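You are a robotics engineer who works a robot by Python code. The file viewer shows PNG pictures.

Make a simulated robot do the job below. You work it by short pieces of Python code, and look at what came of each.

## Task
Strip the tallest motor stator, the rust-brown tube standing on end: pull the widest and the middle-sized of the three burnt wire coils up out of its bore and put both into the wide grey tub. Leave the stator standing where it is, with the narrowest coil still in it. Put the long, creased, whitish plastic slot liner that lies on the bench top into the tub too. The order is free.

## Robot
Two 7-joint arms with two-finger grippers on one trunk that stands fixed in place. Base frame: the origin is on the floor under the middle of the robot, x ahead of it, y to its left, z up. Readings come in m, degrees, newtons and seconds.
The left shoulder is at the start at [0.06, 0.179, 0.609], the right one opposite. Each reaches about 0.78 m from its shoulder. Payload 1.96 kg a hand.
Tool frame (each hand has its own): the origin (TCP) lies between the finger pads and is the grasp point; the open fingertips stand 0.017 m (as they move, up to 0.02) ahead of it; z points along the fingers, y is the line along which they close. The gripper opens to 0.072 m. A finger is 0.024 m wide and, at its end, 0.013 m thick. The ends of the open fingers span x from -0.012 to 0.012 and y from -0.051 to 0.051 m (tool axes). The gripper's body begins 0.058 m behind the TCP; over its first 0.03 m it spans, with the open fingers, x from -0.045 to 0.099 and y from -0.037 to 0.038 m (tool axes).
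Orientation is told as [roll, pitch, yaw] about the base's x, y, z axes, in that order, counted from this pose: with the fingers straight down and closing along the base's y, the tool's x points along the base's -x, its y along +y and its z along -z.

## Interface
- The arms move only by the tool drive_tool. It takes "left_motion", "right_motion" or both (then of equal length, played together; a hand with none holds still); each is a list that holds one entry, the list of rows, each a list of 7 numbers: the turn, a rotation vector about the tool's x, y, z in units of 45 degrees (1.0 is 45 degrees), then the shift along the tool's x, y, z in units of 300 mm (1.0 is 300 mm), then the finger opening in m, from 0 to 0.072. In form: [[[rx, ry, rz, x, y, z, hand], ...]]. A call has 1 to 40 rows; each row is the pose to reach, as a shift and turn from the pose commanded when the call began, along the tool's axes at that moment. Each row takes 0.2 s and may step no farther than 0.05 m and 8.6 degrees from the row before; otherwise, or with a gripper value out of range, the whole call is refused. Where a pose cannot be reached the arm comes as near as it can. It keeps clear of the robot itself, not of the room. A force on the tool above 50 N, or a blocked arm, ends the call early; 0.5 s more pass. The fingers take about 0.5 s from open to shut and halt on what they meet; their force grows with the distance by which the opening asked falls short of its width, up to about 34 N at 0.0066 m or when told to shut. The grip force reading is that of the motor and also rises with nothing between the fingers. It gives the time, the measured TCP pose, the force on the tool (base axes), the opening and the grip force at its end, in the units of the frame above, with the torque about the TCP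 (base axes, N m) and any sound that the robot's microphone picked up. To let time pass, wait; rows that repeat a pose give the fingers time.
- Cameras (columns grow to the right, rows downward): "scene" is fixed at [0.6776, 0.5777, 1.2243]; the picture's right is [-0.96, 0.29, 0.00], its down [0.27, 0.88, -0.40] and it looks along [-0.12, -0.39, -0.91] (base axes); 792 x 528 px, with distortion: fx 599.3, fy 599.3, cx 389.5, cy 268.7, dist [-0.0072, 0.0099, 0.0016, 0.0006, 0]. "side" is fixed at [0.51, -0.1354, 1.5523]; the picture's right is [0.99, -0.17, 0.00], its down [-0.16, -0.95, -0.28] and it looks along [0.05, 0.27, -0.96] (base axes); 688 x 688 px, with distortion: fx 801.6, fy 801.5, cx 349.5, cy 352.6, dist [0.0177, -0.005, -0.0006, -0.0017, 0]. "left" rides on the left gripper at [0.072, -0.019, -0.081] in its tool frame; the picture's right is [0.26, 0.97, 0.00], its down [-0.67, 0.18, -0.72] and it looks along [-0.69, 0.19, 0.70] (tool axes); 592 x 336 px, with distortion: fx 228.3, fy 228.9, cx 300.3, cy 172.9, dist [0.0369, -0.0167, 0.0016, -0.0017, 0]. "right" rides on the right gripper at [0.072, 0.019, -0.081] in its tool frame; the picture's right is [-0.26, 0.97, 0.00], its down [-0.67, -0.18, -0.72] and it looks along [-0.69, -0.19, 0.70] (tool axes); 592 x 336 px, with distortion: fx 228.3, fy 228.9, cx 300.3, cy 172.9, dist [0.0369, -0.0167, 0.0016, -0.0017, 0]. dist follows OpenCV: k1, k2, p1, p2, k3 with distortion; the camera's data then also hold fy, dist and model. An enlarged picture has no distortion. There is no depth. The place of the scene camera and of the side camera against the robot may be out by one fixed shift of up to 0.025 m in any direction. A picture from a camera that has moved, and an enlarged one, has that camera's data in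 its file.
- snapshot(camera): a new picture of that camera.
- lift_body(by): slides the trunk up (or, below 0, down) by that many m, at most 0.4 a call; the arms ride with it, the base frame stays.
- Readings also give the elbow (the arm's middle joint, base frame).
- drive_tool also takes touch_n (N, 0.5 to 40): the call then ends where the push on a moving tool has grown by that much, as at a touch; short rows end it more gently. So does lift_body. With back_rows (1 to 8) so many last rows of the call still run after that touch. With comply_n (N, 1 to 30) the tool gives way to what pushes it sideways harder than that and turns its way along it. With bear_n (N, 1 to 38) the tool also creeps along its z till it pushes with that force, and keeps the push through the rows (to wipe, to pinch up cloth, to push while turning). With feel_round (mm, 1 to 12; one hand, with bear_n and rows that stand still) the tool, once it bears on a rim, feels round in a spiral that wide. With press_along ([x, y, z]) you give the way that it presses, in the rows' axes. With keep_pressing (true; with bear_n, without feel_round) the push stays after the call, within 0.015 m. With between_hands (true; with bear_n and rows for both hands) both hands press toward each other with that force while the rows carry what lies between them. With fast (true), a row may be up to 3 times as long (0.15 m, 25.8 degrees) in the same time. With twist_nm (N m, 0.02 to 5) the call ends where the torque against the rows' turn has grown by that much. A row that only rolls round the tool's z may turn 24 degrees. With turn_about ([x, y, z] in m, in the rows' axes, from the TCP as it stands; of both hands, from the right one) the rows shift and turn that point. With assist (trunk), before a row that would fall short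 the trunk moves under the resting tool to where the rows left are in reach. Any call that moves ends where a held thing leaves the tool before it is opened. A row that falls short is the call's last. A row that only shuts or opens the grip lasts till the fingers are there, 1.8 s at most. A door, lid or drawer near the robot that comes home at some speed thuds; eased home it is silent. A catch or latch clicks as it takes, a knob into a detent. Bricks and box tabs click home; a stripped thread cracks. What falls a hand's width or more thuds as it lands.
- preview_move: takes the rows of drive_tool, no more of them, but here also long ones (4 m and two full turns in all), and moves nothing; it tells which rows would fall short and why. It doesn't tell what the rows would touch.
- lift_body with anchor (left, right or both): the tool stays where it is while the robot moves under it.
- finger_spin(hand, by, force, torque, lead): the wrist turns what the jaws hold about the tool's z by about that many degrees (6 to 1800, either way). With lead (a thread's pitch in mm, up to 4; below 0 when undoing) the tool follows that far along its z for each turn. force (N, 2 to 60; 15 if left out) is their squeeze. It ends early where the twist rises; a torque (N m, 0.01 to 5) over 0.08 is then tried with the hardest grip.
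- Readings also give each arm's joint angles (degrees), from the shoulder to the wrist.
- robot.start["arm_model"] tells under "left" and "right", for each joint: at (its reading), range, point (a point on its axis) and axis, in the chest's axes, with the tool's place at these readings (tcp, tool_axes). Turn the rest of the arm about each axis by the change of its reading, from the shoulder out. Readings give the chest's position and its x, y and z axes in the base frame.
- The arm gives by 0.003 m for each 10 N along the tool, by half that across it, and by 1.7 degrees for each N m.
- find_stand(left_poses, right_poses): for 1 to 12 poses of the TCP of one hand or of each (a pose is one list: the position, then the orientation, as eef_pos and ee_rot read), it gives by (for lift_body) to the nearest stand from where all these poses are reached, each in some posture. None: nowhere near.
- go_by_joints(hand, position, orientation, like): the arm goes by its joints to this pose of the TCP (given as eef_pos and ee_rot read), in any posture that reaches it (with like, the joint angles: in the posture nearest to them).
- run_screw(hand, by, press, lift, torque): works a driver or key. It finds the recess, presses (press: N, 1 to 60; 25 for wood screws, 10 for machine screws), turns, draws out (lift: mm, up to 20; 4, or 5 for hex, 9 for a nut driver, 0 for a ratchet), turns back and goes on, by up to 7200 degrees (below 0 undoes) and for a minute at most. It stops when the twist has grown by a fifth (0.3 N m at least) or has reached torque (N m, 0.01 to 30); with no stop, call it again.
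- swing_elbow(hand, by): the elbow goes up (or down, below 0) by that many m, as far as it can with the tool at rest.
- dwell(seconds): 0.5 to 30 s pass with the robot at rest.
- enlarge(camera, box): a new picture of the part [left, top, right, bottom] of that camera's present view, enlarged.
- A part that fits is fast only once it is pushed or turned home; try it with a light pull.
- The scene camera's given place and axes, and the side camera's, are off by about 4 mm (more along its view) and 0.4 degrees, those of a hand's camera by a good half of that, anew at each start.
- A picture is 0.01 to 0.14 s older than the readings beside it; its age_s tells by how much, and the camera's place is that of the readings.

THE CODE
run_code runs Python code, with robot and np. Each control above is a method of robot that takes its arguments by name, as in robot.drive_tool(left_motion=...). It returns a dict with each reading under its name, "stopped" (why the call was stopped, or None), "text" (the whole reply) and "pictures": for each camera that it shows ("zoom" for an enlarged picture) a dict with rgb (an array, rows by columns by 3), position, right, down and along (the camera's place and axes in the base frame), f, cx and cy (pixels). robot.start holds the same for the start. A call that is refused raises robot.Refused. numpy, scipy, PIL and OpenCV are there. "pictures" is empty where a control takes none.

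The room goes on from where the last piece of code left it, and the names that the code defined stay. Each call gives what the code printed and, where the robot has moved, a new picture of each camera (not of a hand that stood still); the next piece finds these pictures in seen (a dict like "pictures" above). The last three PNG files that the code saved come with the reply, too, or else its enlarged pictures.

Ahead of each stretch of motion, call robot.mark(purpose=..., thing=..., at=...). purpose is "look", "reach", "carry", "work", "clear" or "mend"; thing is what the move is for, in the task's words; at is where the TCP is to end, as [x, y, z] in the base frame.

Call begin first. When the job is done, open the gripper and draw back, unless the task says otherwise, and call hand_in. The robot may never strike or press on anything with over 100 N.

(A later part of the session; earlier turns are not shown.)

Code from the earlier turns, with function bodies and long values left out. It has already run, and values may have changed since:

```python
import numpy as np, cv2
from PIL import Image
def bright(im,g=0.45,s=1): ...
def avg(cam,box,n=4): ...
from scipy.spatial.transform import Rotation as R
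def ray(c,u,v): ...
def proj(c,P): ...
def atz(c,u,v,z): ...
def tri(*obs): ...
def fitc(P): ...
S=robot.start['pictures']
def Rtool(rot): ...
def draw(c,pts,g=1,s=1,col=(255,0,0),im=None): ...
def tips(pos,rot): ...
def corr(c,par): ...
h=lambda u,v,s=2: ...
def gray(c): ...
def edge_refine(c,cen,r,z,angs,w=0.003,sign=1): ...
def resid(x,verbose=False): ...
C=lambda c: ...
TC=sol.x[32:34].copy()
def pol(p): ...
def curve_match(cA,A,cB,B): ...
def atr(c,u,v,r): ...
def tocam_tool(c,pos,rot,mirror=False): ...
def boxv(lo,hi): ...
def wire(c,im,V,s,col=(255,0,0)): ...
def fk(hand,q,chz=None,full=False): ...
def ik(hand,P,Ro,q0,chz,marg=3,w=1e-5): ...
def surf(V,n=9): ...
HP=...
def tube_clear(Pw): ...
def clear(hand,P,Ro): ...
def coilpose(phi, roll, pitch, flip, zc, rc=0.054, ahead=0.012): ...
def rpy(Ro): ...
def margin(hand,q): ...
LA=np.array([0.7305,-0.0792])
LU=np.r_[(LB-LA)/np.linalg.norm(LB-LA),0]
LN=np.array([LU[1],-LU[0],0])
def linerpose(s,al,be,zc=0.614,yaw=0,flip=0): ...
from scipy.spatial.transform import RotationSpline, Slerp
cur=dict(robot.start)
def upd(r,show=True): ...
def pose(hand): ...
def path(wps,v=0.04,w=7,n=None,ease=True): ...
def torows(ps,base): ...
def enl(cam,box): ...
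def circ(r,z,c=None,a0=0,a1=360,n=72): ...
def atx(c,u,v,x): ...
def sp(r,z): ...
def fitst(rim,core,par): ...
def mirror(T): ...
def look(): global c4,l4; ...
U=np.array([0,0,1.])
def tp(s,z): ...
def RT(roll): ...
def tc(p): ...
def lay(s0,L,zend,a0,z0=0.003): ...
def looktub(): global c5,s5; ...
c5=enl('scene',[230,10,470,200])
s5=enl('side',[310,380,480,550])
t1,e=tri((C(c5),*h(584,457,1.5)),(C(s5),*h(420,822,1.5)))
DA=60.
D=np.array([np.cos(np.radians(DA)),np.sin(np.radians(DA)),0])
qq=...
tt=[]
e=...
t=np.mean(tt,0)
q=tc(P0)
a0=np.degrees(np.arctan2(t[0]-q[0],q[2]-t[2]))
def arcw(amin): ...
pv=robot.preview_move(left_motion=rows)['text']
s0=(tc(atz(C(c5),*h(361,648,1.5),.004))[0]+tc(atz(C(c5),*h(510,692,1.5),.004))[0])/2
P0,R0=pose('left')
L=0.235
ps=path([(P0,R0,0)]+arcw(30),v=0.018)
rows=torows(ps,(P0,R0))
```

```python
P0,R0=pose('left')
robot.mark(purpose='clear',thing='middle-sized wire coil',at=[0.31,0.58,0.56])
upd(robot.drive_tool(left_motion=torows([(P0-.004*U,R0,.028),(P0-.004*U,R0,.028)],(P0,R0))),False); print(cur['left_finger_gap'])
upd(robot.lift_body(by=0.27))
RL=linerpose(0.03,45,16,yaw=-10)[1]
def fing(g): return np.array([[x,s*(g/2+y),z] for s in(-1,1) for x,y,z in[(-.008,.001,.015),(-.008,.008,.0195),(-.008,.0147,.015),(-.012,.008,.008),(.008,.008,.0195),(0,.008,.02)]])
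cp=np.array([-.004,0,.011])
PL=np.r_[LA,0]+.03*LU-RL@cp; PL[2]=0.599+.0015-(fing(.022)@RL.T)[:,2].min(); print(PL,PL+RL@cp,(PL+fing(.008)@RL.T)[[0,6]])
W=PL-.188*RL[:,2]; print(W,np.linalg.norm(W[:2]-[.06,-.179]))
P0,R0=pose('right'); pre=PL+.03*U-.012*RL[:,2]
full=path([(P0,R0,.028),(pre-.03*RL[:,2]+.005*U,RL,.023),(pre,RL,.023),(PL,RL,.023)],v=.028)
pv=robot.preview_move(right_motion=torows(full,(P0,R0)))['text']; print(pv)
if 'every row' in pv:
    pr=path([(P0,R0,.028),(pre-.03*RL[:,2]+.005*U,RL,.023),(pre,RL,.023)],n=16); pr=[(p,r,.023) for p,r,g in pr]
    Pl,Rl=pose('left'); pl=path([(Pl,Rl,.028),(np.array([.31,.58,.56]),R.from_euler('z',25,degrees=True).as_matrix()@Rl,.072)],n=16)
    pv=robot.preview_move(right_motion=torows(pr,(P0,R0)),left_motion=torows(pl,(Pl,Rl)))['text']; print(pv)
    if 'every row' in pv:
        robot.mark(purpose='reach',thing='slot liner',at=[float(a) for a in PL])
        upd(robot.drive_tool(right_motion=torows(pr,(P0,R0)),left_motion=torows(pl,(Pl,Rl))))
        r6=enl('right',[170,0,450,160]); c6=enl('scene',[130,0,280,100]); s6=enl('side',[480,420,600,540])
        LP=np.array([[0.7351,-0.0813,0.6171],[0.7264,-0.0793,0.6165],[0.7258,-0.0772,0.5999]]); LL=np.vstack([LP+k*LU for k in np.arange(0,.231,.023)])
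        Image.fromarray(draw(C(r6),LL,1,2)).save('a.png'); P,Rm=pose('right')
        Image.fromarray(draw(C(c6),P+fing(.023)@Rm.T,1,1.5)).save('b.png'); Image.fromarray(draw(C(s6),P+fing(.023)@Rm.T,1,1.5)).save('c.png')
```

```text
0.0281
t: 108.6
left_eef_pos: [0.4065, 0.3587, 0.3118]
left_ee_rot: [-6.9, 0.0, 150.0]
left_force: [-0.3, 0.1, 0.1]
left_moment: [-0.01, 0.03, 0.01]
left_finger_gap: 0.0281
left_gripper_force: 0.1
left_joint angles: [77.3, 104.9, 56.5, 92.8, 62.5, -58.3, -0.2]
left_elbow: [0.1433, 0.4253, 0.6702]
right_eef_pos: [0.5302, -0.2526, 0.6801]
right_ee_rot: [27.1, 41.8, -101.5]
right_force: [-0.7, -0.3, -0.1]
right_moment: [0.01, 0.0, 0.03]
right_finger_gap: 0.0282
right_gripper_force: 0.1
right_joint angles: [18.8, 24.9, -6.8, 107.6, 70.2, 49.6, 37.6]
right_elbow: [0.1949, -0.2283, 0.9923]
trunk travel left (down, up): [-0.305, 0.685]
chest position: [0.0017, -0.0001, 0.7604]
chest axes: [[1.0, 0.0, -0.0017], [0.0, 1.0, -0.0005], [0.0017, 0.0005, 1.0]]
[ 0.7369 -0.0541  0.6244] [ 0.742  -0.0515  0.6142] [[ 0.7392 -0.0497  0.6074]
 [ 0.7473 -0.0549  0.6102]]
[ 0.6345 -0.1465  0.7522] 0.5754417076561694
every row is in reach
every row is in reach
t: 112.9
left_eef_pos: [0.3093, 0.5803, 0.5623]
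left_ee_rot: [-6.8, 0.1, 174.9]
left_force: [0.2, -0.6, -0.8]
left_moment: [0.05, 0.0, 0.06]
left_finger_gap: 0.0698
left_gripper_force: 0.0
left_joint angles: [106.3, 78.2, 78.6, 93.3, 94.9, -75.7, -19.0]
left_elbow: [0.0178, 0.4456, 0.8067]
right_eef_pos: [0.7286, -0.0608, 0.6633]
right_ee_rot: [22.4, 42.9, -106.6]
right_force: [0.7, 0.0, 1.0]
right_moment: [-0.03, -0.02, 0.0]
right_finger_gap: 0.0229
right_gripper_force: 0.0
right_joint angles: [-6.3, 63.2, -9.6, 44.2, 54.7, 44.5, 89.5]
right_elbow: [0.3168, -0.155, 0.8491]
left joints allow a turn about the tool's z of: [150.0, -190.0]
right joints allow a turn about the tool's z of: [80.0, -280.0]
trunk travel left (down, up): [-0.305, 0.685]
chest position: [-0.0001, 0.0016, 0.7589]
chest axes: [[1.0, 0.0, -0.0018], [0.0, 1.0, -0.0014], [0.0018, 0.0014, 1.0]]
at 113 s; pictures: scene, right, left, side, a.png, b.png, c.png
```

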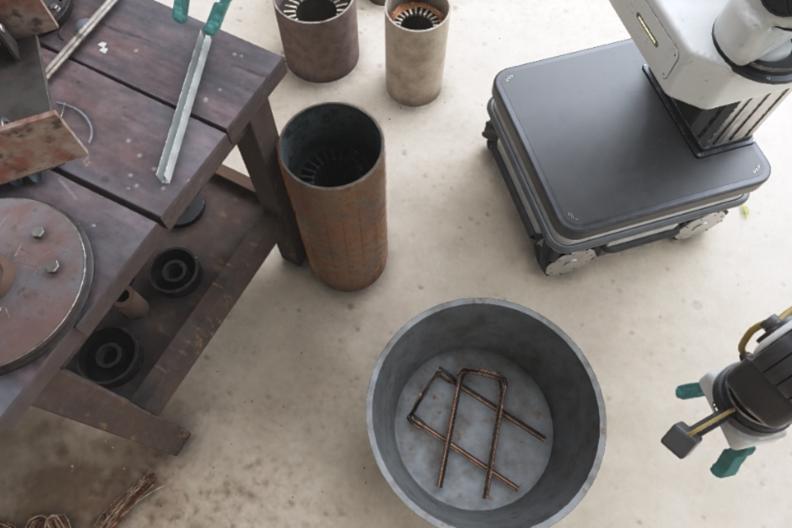

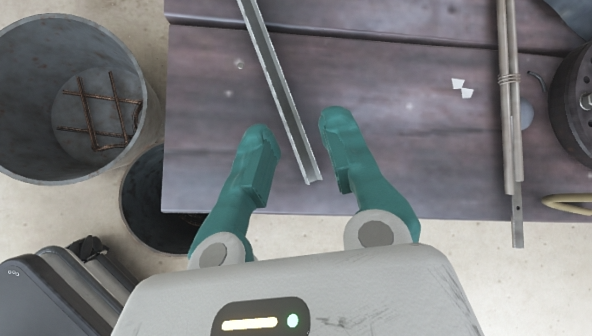

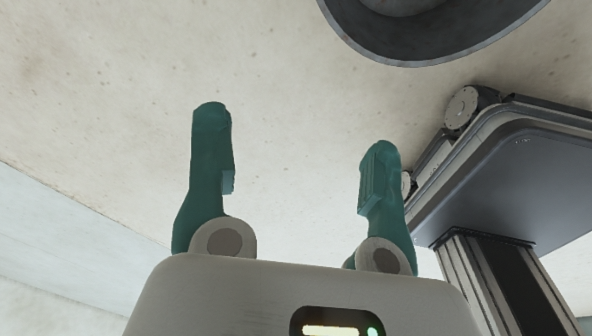

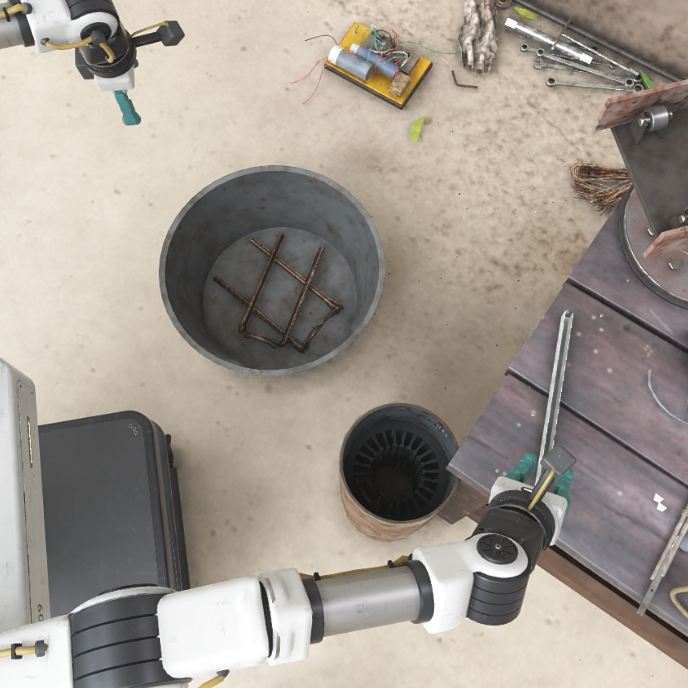

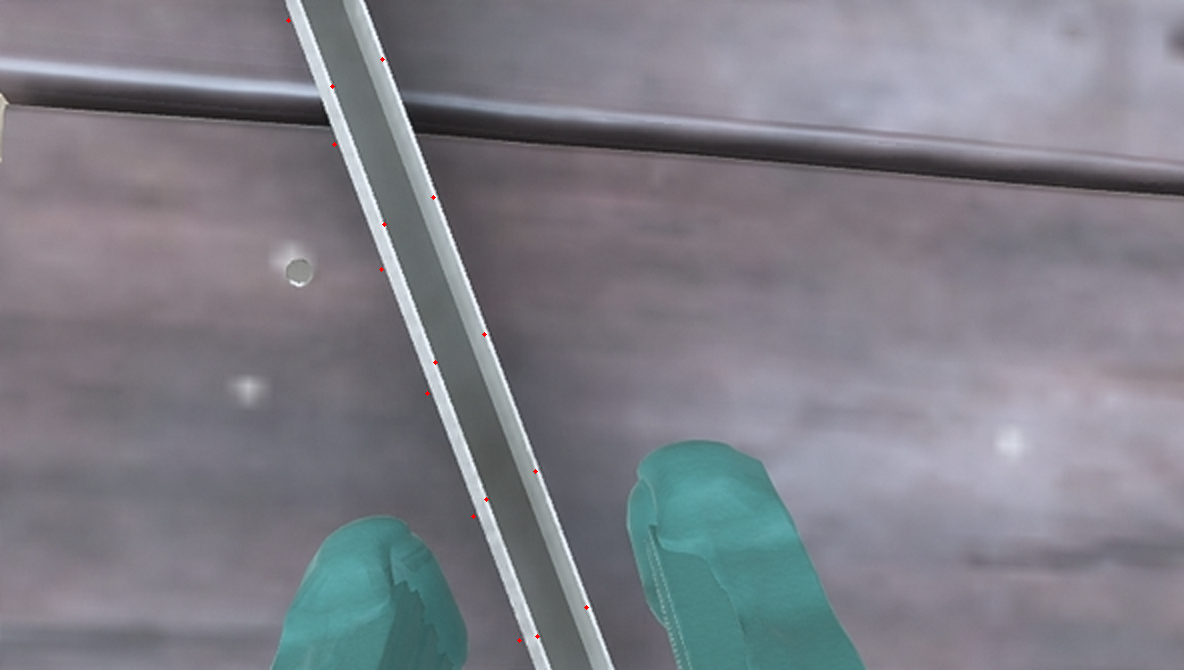

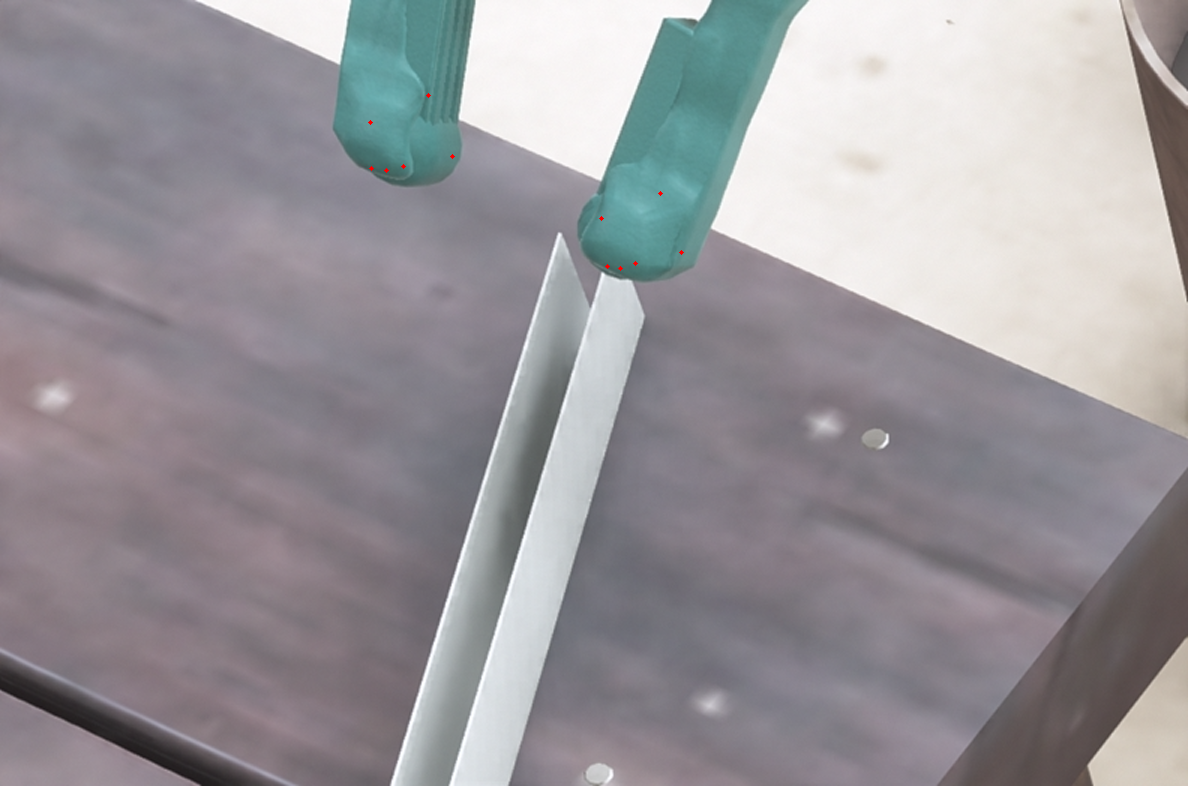

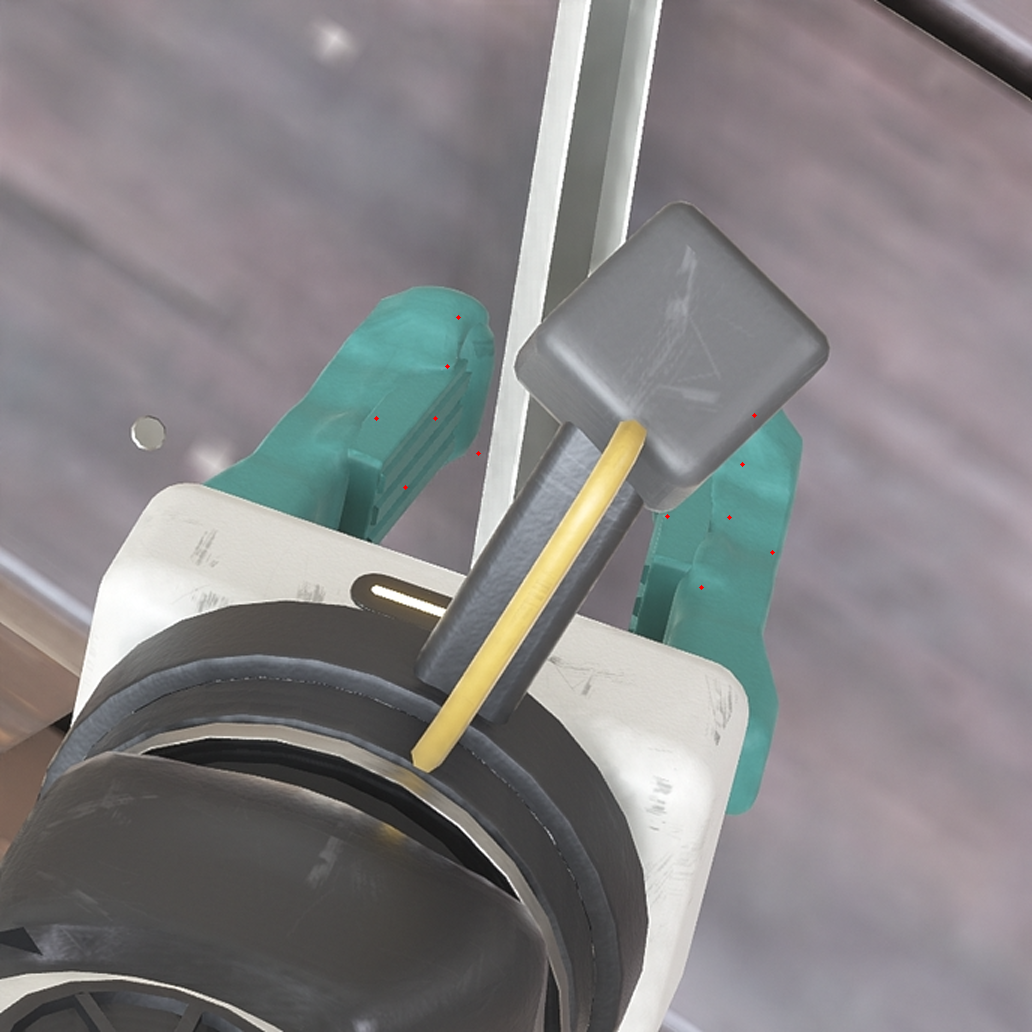

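```python
P0,R0=pose('right')
ps=path([(P0,R0,.023),(PL+.017*U-.002*LN,R0,.023),(PL,R0,.023)],v=.005)
r=upd(robot.drive_tool(right_motion=torows(ps,(P0,R0)),touch_n=4))
P0,R0=pose('right'); print(P0-PL)
if np.linalg.norm(P0-PL)<0.005:
    dz=0.0 if r['stopped'] else float(np.clip(PL[2]-0.0015-P0[2],-0.003,0))
    ps=[(P0,R0,.016),(P0,R0,.012),(P0+dz*U,R0,.008),(P0+dz*U,R0,.003),(P0+dz*U,R0,.003),(P0+dz*U,R0,.003)]
    upd(robot.drive_tool(right_motion=torows(ps,(P0,R0))))
r6=enl('right',[150,40,450,210]); c6=enl('scene',[60,0,340,190])
Image.fromarray(bright(r6['rgb'],1,2)).save('a.png'); Image.fromarray(bright(c6['rgb'],1,1.5)).save('b.png')
```

```text
t: 115.6
left_eef_pos: [0.3103, 0.5805, 0.5604]
left_ee_rot: [-6.8, 0.1, 174.9]
left_force: [0.1, 0.8, -0.7]
left_moment: [-0.02, -0.01, 0.01]
left_finger_gap: 0.0698
left_gripper_force: 0.1
left_joint angles: [106.2, 78.2, 78.6, 93.2, 94.9, -75.7, -19.0]
left_elbow: [0.0178, 0.4456, 0.8067]
right_eef_pos: [0.7381, -0.053, 0.6242]
right_ee_rot: [22.4, 42.9, -106.6]
right_force: [-1.2, 0.0, -0.2]
right_moment: [-0.02, -0.01, -0.03]
right_finger_gap: 0.0229
right_gripper_force: 0.1
right_joint angles: [-6.1, 71.0, -9.0, 37.0, 54.7, 43.2, 89.9]
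right_elbow: [0.3271, -0.1579, 0.8179]
right joints allow a turn about the tool's z of: [80.0, -280.0]
trunk travel left (down, up): [-0.305, 0.685]
chest position: [0.0001, 0.0016, 0.7588]
chest axes: [[1.0, 0.0, -0.0019], [0.0, 1.0, -0.0015], [0.0019, 0.0015, 1.0]]
[ 0.0012  0.0011 -0.0002]
t: 117.4
left_eef_pos: [0.3102, 0.5805, 0.5605]
left_ee_rot: [-6.8, 0.1, 174.9]
left_force: [0.9, -0.3, 0.5]
left_mean force: [0.06, -0.05, -0.18]
left_moment: [-0.02, 0.0, 0.03]
left_finger_gap: 0.0698
left_gripper_force: 0.1
left_joint angles: [106.1, 78.3, 78.6, 93.2, 94.9, -75.7, -19.0]
left_elbow: [0.0204, 0.4438, 0.8059]
right_eef_pos: [0.7381, -0.0544, 0.6252]
right_ee_rot: [22.2, 42.9, -106.7]
right_force: [-0.1, -0.3, 3.6]
right_mean force: [-0.53, 0.52, 3.51]
right_moment: [-0.02, 0.01, 0.04]
right_finger_gap: 0.0104
right_gripper_force: 29.3
right_joint angles: [-6.1, 71.3, -9.2, 36.3, 54.4, 43.6, 90.3]
right_elbow: [0.3251, -0.1574, 0.8111]
right joints allow a turn about the tool's z of: [80.0, -280.0]
trunk travel left (down, up): [-0.305, 0.685]
chest position: [-0.0003, 0.0017, 0.7589]
chest axes: [[1.0, 0.0, -0.0014], [0.0, 1.0, -0.0016], [0.0014, 0.0016, 1.0]]
at 117 s; pictures: scene, right, side, a.png, b.png
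```

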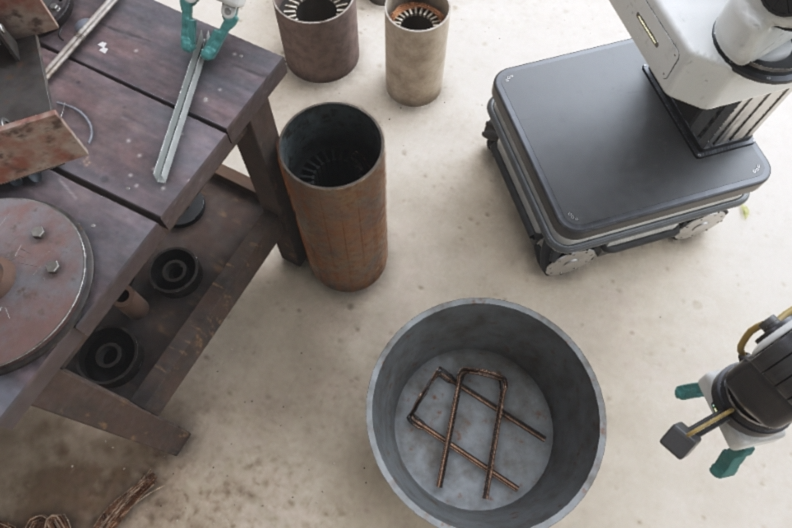

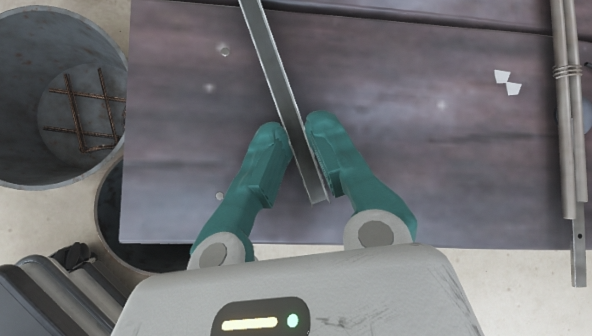

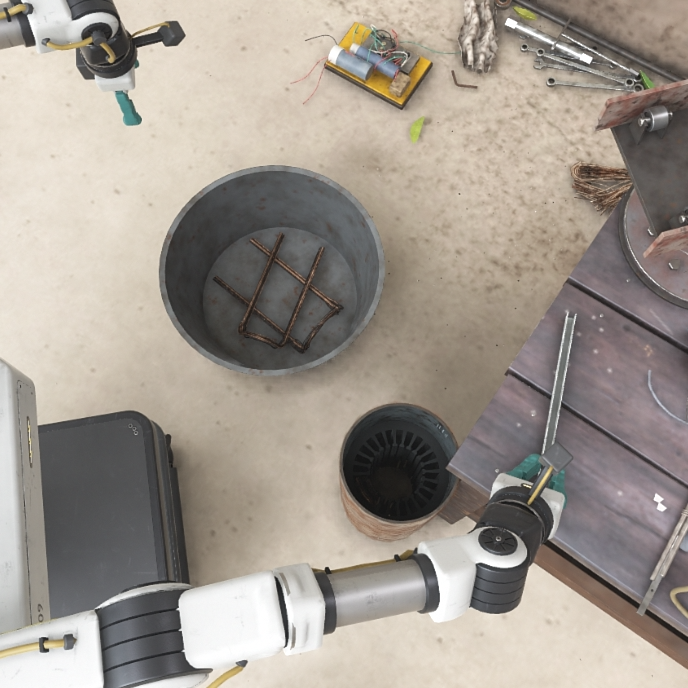

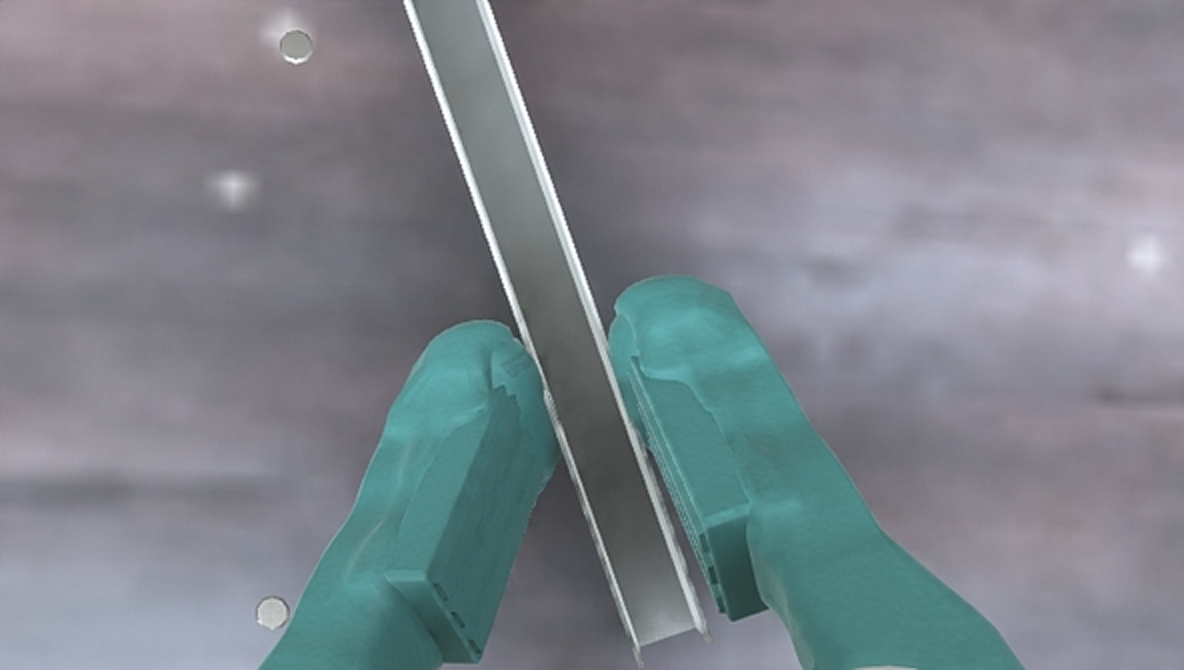

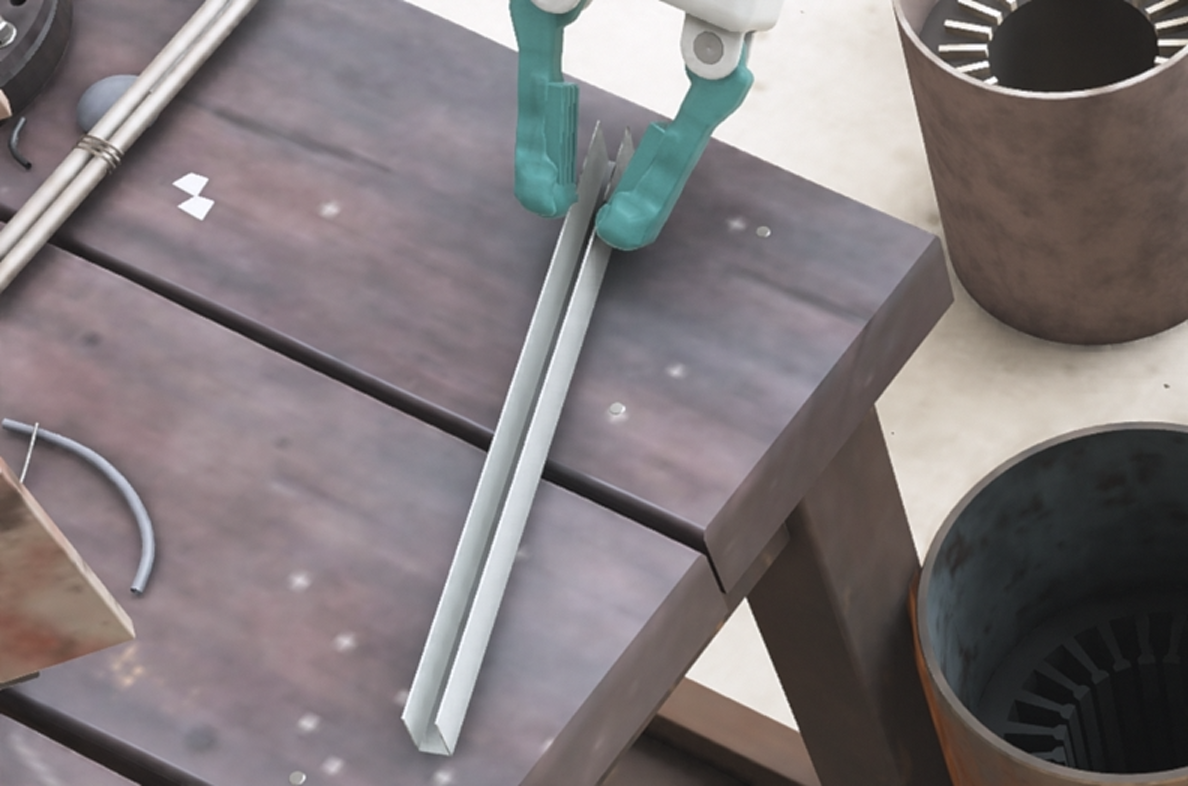

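```python
print('base screws',tri((C(S['scene']),573,217),(C(S['side']),133,430)))
DA=58.; D=np.array([np.cos(np.radians(DA)),np.sin(np.radians(DA)),0]); E=np.array([D[1],-D[0],0])
def RF(t): return np.stack([D,E,-U],1)@R.from_euler('y',t,degrees=True).as_matrix()
PF=tp(-.09,.112); print(PF,RF(37)[:,2])
q,e=ik('right',PF,RF(37),np.array([-58,95,0,30,0,20,180-58.]),0.46); print(np.round(q),e,fk('right',q,.46,True)[2][3])
P0,R0=pose('right')
for yw in (0,12,20):
    Rf=R.from_euler('z',yw,degrees=True).as_matrix()@RF(37)
    q,e=ik('right',PF,Rf,np.array([-50,95,0,30,0,20,150.]),0.46); print(yw,np.round(q),e,fk('right',q,.46,True)[2][3])
    Rmid=Slerp([0,1],R.from_matrix([R0,Rf]))(0.4).as_matrix()
    ps=path([(P0,R0,.003),(P0+[-.003,0,.05],R0,.003),(np.array([.58,.15,.67]),Rmid,.003),(PF+.345*U,Rf,.003),(PF+.299*U,Rf,.003)],v=.03)
    print(len(ps),robot.preview_move(right_motion=torows(ps,(P0,R0)))['text'])
    print(robot.find_stand(right_poses=[[float(a) for a in list(PF)+list(rpy(Rf))]])['text'])
```

```text
base screws (array([0.1897, 0.1673, 0.2411]), [np.float64(0.0002372696449551224), np.float64(0.000237269644955117)])
[0.4069 0.3674 0.112 ] [ 0.3189  0.5104 -0.7986]
[-61.  89.  -9.  41.  22.  14. 166.] 3.7404506165085904e-06 [0.1958 0.0545 0.4332]
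0 [-60.  88.  -6.  41.  17.  14. 169.] 3.293625787828664e-06 [0.1981 0.0532 0.4335]
30 every row is in reach
by: None
12 [-51.  90.  12.  39.   6.  17. 151.] 1.5259930011921126e-06 [0.2257 0.0334 0.4265]
30 every row is in reach
by: None
20 [-47.  93.  19.  33.   6.  23. 138.] 1.8797395808598987e-06 [0.233  0.0249 0.413 ]
30 every row is in reach
by: None
at 117 s; pictures: scene, side
```

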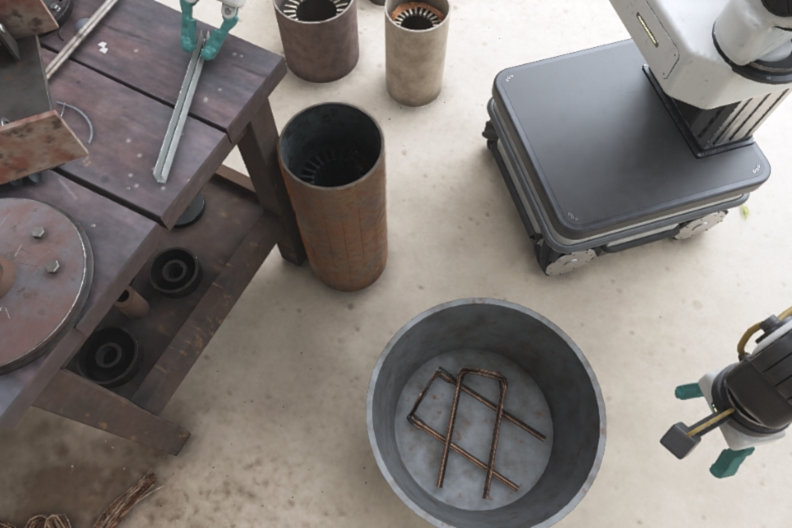

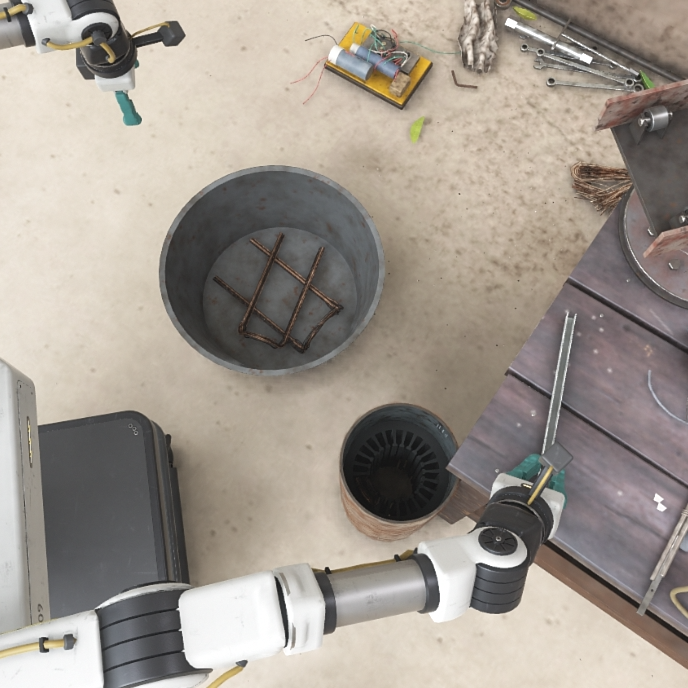

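```python
DA=70.; D=np.array([np.cos(np.radians(DA)),np.sin(np.radians(DA)),0]); E=np.array([D[1],-D[0],0])
PF=tp(-.088,.112); Rf=R.from_euler('z',-2,degrees=True).as_matrix()@RF(38)
for dz in (0,.02,.05,.1): print(dz,robot.find_stand(right_poses=[[float(a) for a in list(PF+dz*U)+list(rpy(Rf))]])['text'])
def tub_clear(Pw):
    r=np.linalg.norm(Pw[:,:2]-TC,axis=1); z=Pw[:,2]
    return np.where(z>.17,np.hypot(np.maximum(0,.1965-r),z-.17),(.157+.0395*z/.17-r)*.974).min()
print({k:round(tub_clear((v*[1,-1,1])@Rf.T+PF),4) for k,v in HP.items()})
P0,R0=pose('right'); Rmid=Slerp([0,1],R.from_matrix([R0,Rf]))(0.4).as_matrix()
w=[(P0,R0,.003),(P0+[-.003,0,.05],R0,.003),(np.array([.58,.15,.67]),Rmid,.003),(PF+.335*U,Rf,.003)]
pv=robot.preview_move(right_motion=torows(path(w+[(PF+.295*U,Rf,.003)],v=.03),(P0,R0)))['text']; print(pv)
if 'every row' in pv:
    robot.mark(purpose='carry',thing='slot liner',at=[float(a) for a in PF])
    upd(robot.drive_tool(right_motion=torows(path(w,v=.03),(P0,R0))))
```

```text
0 by: None
0.02 by: None
0.05 by: -0.3
0.1 by: -0.3
{'white': np.float64(0.0296), 'box': np.float64(0.0132), 'cam': np.float64(0.1095), 'ring': np.float64(0.0149), 'brk': np.float64(0.0789)}
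every row is in reach
t: 123.3
left_eef_pos: [0.3103, 0.5805, 0.5605]
left_ee_rot: [-6.8, 0.1, 174.9]
left_force: [0.5, 0.3, 0.0]
left_moment: [0.0, -0.01, -0.03]
left_finger_gap: 0.0698
left_gripper_force: 0.0
left_joint angles: [106.1, 78.2, 78.6, 93.3, 94.9, -75.7, -18.8]
left_elbow: [0.019, 0.4433, 0.8057]
right_eef_pos: [0.4273, 0.3624, 0.4453]
right_ee_rot: [-0.1, 38.0, -112.3]
right_force: [-0.3, -0.2, 0.4]
right_moment: [0.0, -0.03, 0.0]
right_finger_gap: 0.0104
right_gripper_force: 28.6
right_joint angles: [-57.5, 82.8, -9.8, 45.6, 49.6, 19.6, 129.2]
right_elbow: [0.2092, 0.0499, 0.7597]
right joints allow a turn about the tool's z of: [50.0, -360.0]
trunk travel left (down, up): [-0.305, 0.685]
chest position: [0.0002, 0.001, 0.7584]
chest axes: [[1.0, 0.0, -0.0011], [0.0, 1.0, -0.0027], [0.0011, 0.0027, 1.0]]
at 123 s; pictures: scene, right, side
```

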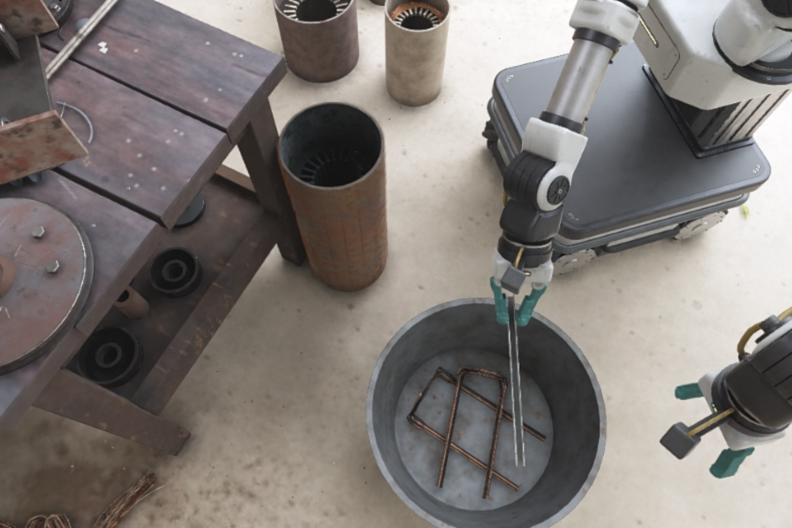

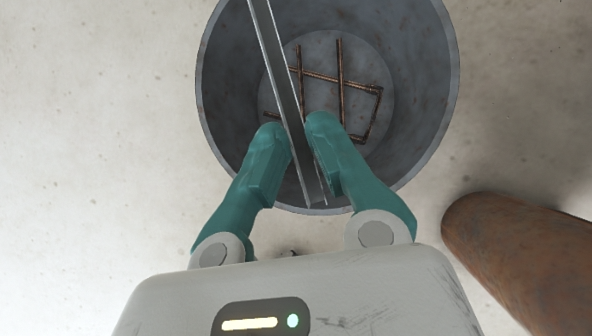

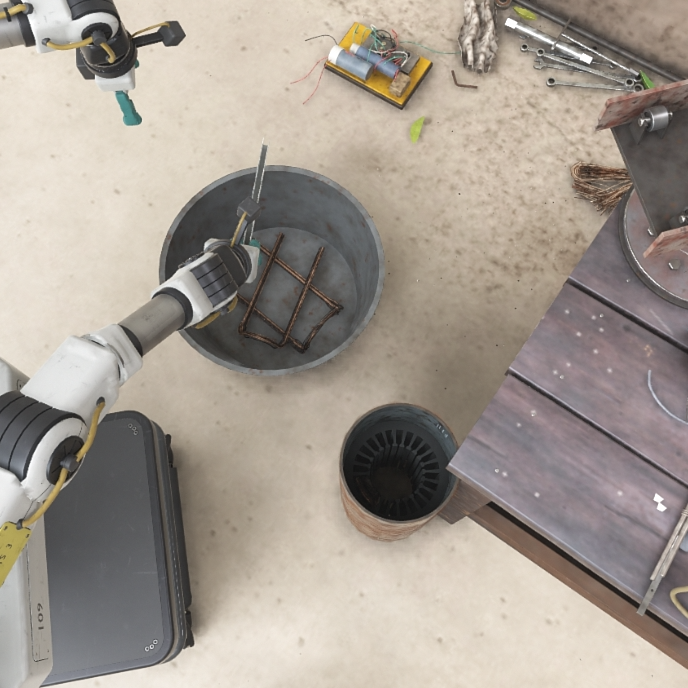

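```python
for k in seen: seen[k]['cam']=k
p,e=tri((C(seen['scene']),520,465),(C(seen['side']),264,143)); print(tc(p),e,tc(pose('right')[0]))
if np.linalg.norm(tc(p)[:2])<0.15:
    upd(robot.lift_body(by=-0.30)); looktub()
    P0,R0=pose('right')
    for dz,t in [(-.03,0),(-.04,0),(-.05,0),(-.045,-3)]:
        Rn=R0@R.from_euler('y',t,degrees=True).as_matrix()
        print(dz,t,{k:round(tub_clear((v*[1,-1,1])@Rn.T+P0+dz*U),4) for k,v in HP.items()},robot.preview_move(right_motion=torows(path([(P0,R0,.003),(P0+dz*U,Rn,.003)],v=.015),(P0,R0)))['text'])
```

```text
[ 0.1142 -0.0113  0.4058] [np.float64(0.0022365570260548815), np.float64(0.002236557026054761)] [-0.0858  0.0021  0.4453]
t: 127.5
left_eef_pos: [0.3106, 0.5799, 0.2625]
left_ee_rot: [-6.8, 0.1, 174.9]
left_force: [-0.2, 0.7, 0.6]
left_moment: [-0.01, 0.01, 0.0]
left_finger_gap: 0.0698
left_gripper_force: 0.1
left_joint angles: [106.4, 79.2, 79.6, 93.3, 93.8, -76.7, -18.8]
left_elbow: [0.0176, 0.4443, 0.5032]
right_eef_pos: [0.4272, 0.3633, 0.1455]
right_ee_rot: [0.0, 37.9, -112.3]
right_force: [-0.3, 0.4, -0.3]
right_moment: [-0.04, 0.01, 0.0]
right_finger_gap: 0.0104
right_gripper_force: 28.0
right_joint angles: [-58.3, 83.2, -11.8, 45.0, 52.1, 20.4, 128.6]
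right_elbow: [0.2069, 0.0494, 0.4587]
trunk travel left (down, up): [-0.005, 0.985]
chest position: [0.0001, 0.0019, 0.4597]
chest axes: [[1.0, 0.0, -0.0011], [0.0, 1.0, -0.0027], [0.0011, 0.0027, 1.0]]
-0.03 0 {'white': np.float64(0.033), 'box': np.float64(0.0169), 'cam': np.float64(0.1133), 'ring': np.float64(0.0196), 'brk': np.float64(0.0829)} every row is in reach
-0.04 0 {'white': np.float64(0.0307), 'box': np.float64(0.0146), 'cam': np.float64(0.1088), 'ring': np.float64(0.0115), 'brk': np.float64(0.0787)} every row is in reach
-0.05 0 {'white': np.float64(0.0284), 'box': np.float64(0.0124), 'cam': np.float64(0.105), 'ring': np.float64(0.0079), 'brk': np.float64(0.0757)} every row is in reach
-0.045 -3 {'white': np.float64(0.0331), 'box': np.float64(0.0168), 'cam': np.float64(0.1118), 'ring': np.float64(0.0148), 'brk': np.float64(0.0821)} every row is in reach
at 128 s; pictures: scene, right, left, side, a.png, b.png
```

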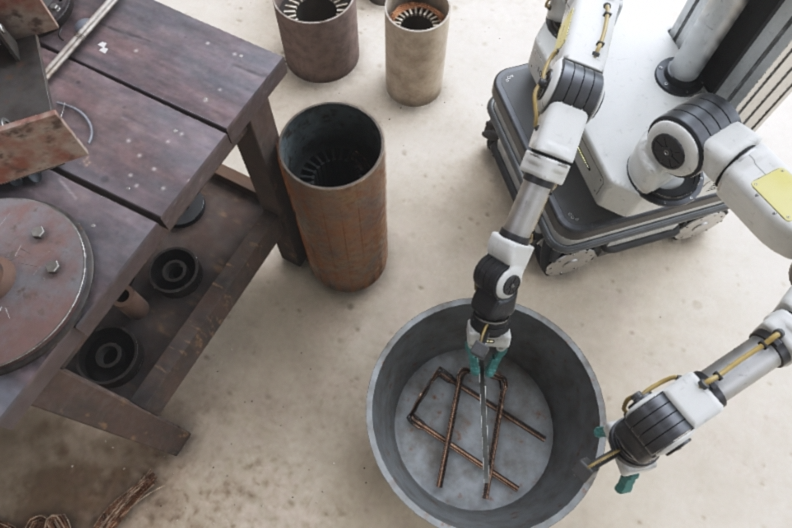

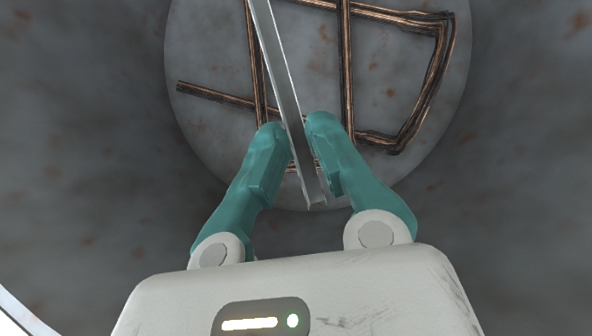

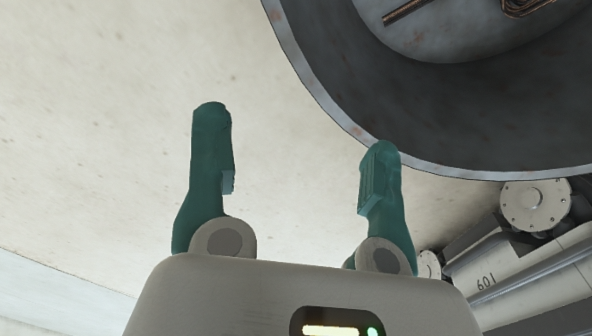

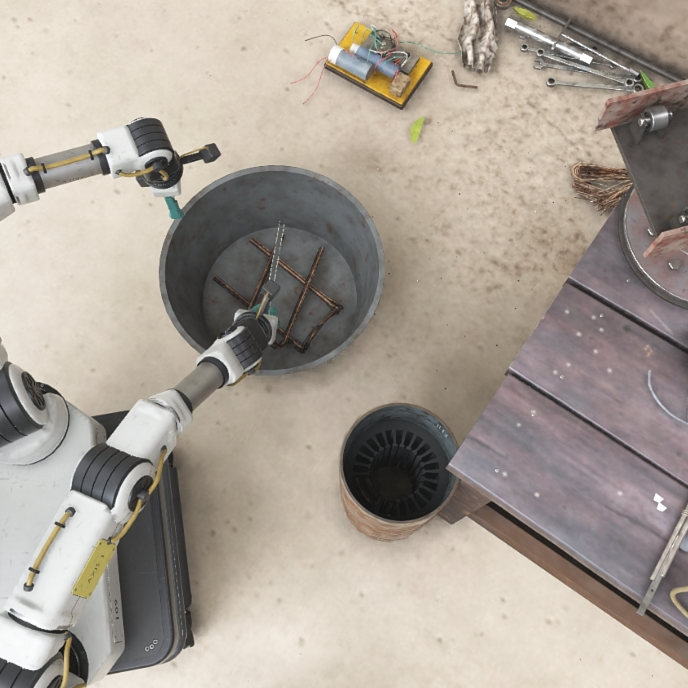

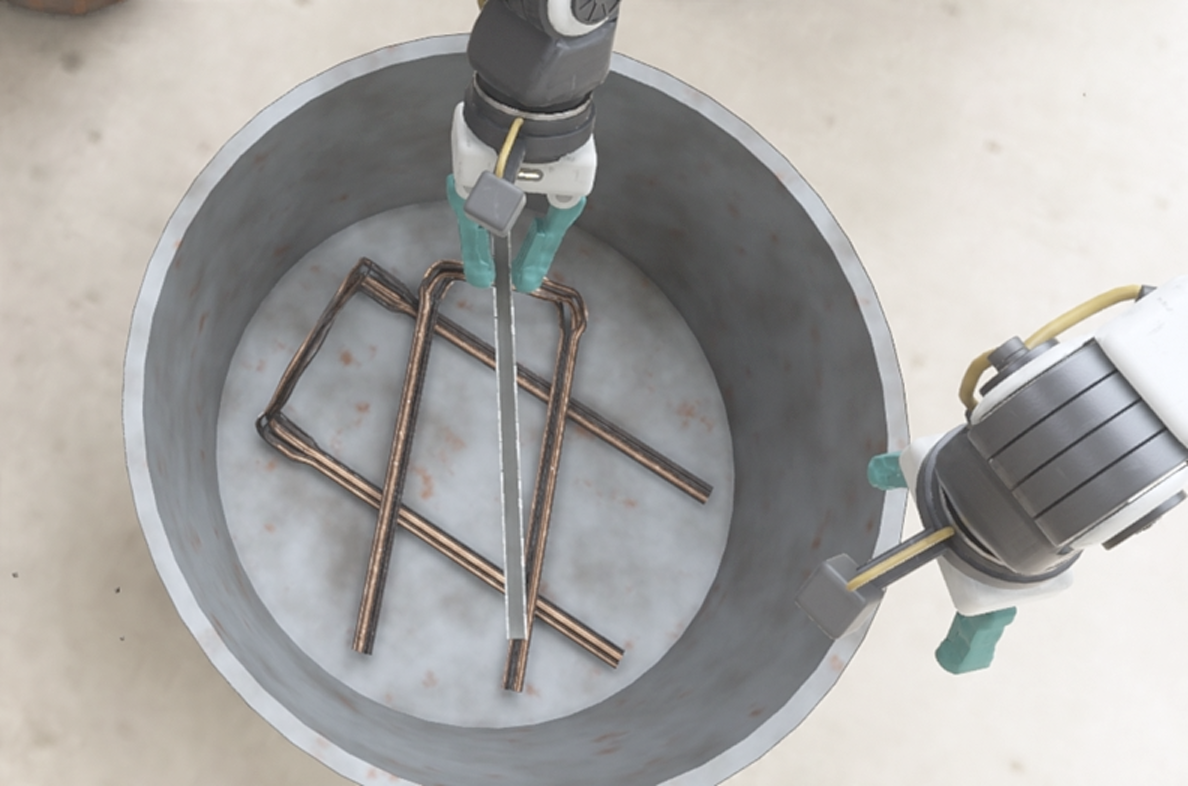

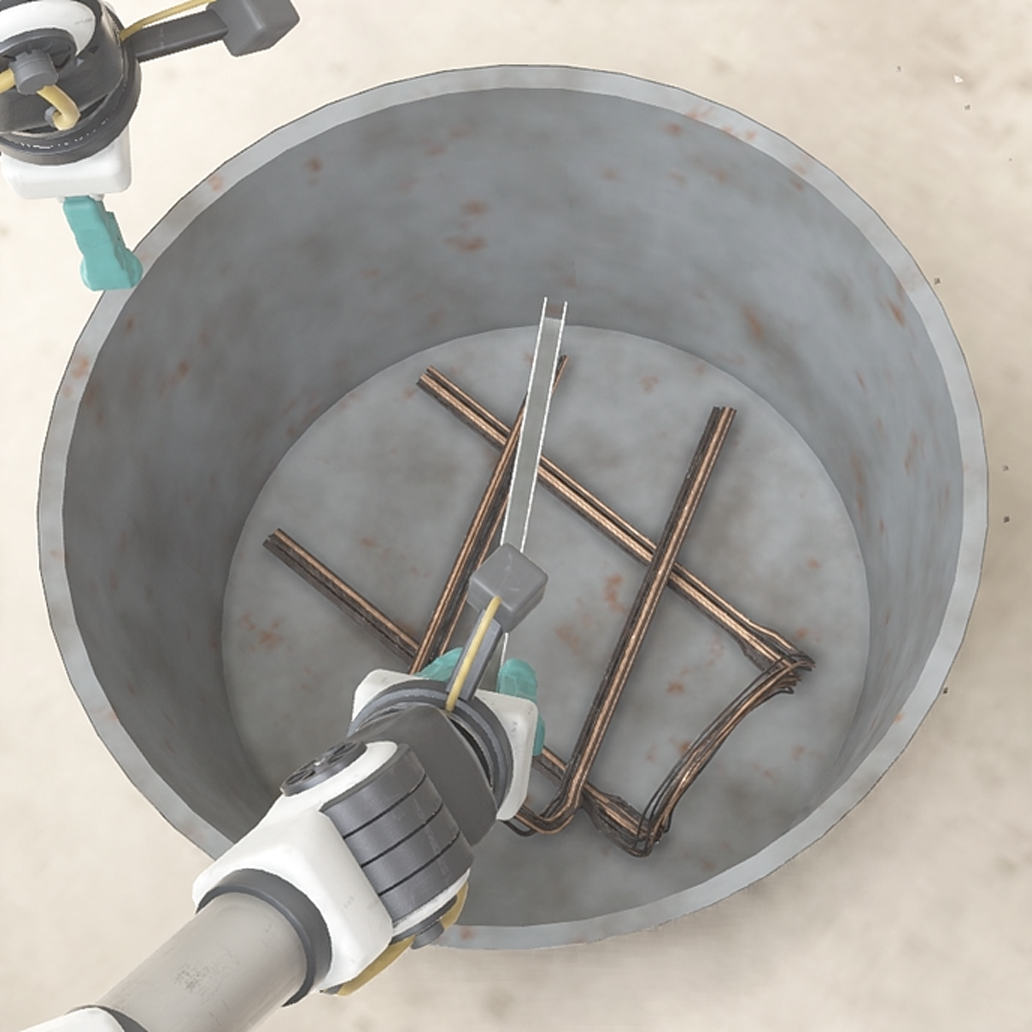

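```python
P0,R0=pose('right'); Rn=R0@R.from_euler('y',-3,degrees=True).as_matrix()
upd(robot.drive_tool(right_motion=torows(path([(P0,R0,.003),(P0-.045*U,Rn,.003)],v=.008),(P0,R0)),touch_n=5))
P0,R0=pose('right')
robot.mark(purpose='clear',thing='slot liner',at=[float(a) for a in P0+.22*U])
upd(robot.drive_tool(right_motion=torows([(P0,R0,.03),(P0,R0,.06)],(P0,R0))))
upd(robot.lift_body(by=0.22))
looktub(); m2=enl('side',[330,395,470,535]); Image.fromarray(bright(m2['rgb'],.45,1.3)).save('c.png')
```

```text
t: 131.0
left_eef_pos: [0.3101, 0.5793, 0.2615]
left_ee_rot: [-6.8, 0.1, 174.9]
left_force: [-0.1, 0.5, -0.3]
left_moment: [0.0, 0.01, 0.0]
left_finger_gap: 0.0698
left_gripper_force: 0.0
left_joint angles: [106.3, 79.4, 79.4, 93.2, 93.7, -76.6, -18.8]
left_elbow: [0.0141, 0.4441, 0.5056]
right_eef_pos: [0.4274, 0.3641, 0.1007]
right_ee_rot: [-0.2, 35.2, -112.4]
right_force: [0.7, 0.5, -0.2]
right_moment: [0.0, -0.01, -0.04]
right_finger_gap: 0.0104
right_gripper_force: 28.1
right_joint angles: [-53.3, 98.5, 1.0, 22.4, 18.0, 25.9, 151.2]
right_elbow: [0.2154, 0.0322, 0.3868]
right joints allow a turn about the tool's z of: [20.0, 0.0]
trunk travel left (down, up): [-0.005, 0.985]
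chest position: [0.0001, 0.0005, 0.4608]
chest axes: [[1.0, 0.0, -0.0011], [0.0, 1.0, -0.0027], [0.0011, 0.0027, 1.0]]
t: 132.1
left_eef_pos: [0.3101, 0.5792, 0.2616]
left_ee_rot: [-6.8, 0.1, 174.9]
left_force: [0.1, -0.6, -0.2]
left_mean force: [-0.03, 0.1, -0.22]
left_moment: [0.02, 0.0, 0.0]
left_finger_gap: 0.0698
left_gripper_force: 0.0
left_joint angles: [106.3, 79.4, 79.5, 93.2, 93.7, -76.6, -18.8]
left_elbow: [0.0141, 0.4441, 0.5056]
right_eef_pos: [0.4288, 0.365, 0.1019]
right_ee_rot: [-0.3, 35.1, -112.4]
right_force: [-0.9, -0.1, 0.6]
right_mean force: [0.09, -0.42, 0.13]
right_moment: [-0.03, 0.01, -0.01]
right_finger_gap: 0.0596
right_gripper_force: 0.1
right_joint angles: [-53.4, 100.2, 0.3, 18.8, 17.8, 27.8, 152.2]
right_elbow: [0.2136, 0.0288, 0.3787]
right joints allow a turn about the tool's z of: [20.0, 0.0]
the right forearm leant on something, up to 26 N
trunk travel left (down, up): [-0.005, 0.985]
chest position: [0.0001, 0.0005, 0.4607]
chest axes: [[1.0, 0.0, -0.0011], [0.0, 1.0, -0.0027], [0.0011, 0.0027, 1.0]]
stops so far: 1
stopped in row 2 (right hand): the arm was blocked (forearm on the robot's body); the commanded pose is now the measured one
t: 132.8
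left_eef_pos: [0.3101, 0.5796, 0.2636]
left_ee_rot: [-6.8, 0.1, 174.8]
left_force: [-1.0, 0.0, 0.3]
left_moment: [0.01, 0.0, 0.01]
left_finger_gap: 0.0698
left_gripper_force: 0.1
left_joint angles: [106.3, 79.3, 79.5, 93.1, 93.7, -76.6, -18.8]
left_elbow: [0.0163, 0.4428, 0.5023]
right_eef_pos: [0.4299, 0.3647, 0.1037]
right_ee_rot: [-0.3, 35.2, -112.4]
right_force: [1.0, -0.1, 0.0]
right_moment: [-0.04, 0.03, -0.01]
right_finger_gap: 0.0596
right_gripper_force: 0.0
right_joint angles: [-52.8, 100.5, 2.9, 17.9, 14.4, 28.2, 153.1]
right_elbow: [0.2148, 0.0285, 0.3781]
the right forearm leant on something, up to 38 N
trunk travel left (down, up): [-0.005, 0.985]
chest position: [0.0002, 0.0003, 0.4614]
chest axes: [[1.0, 0.0, -0.0011], [0.0, 1.0, -0.0027], [0.0011, 0.0027, 1.0]]
hardest press of base, trunk or arm so far: 32 N
stops so far: 2
stopped: the arm was blocked (trunk on the other arm, ahead, 0.35 m up); the commanded pose is now the measured one
at 133 s; hardest press of base, trunk or arm so far: 32 N; pictures: scene, right, side, a.png, b.png, c.png
```

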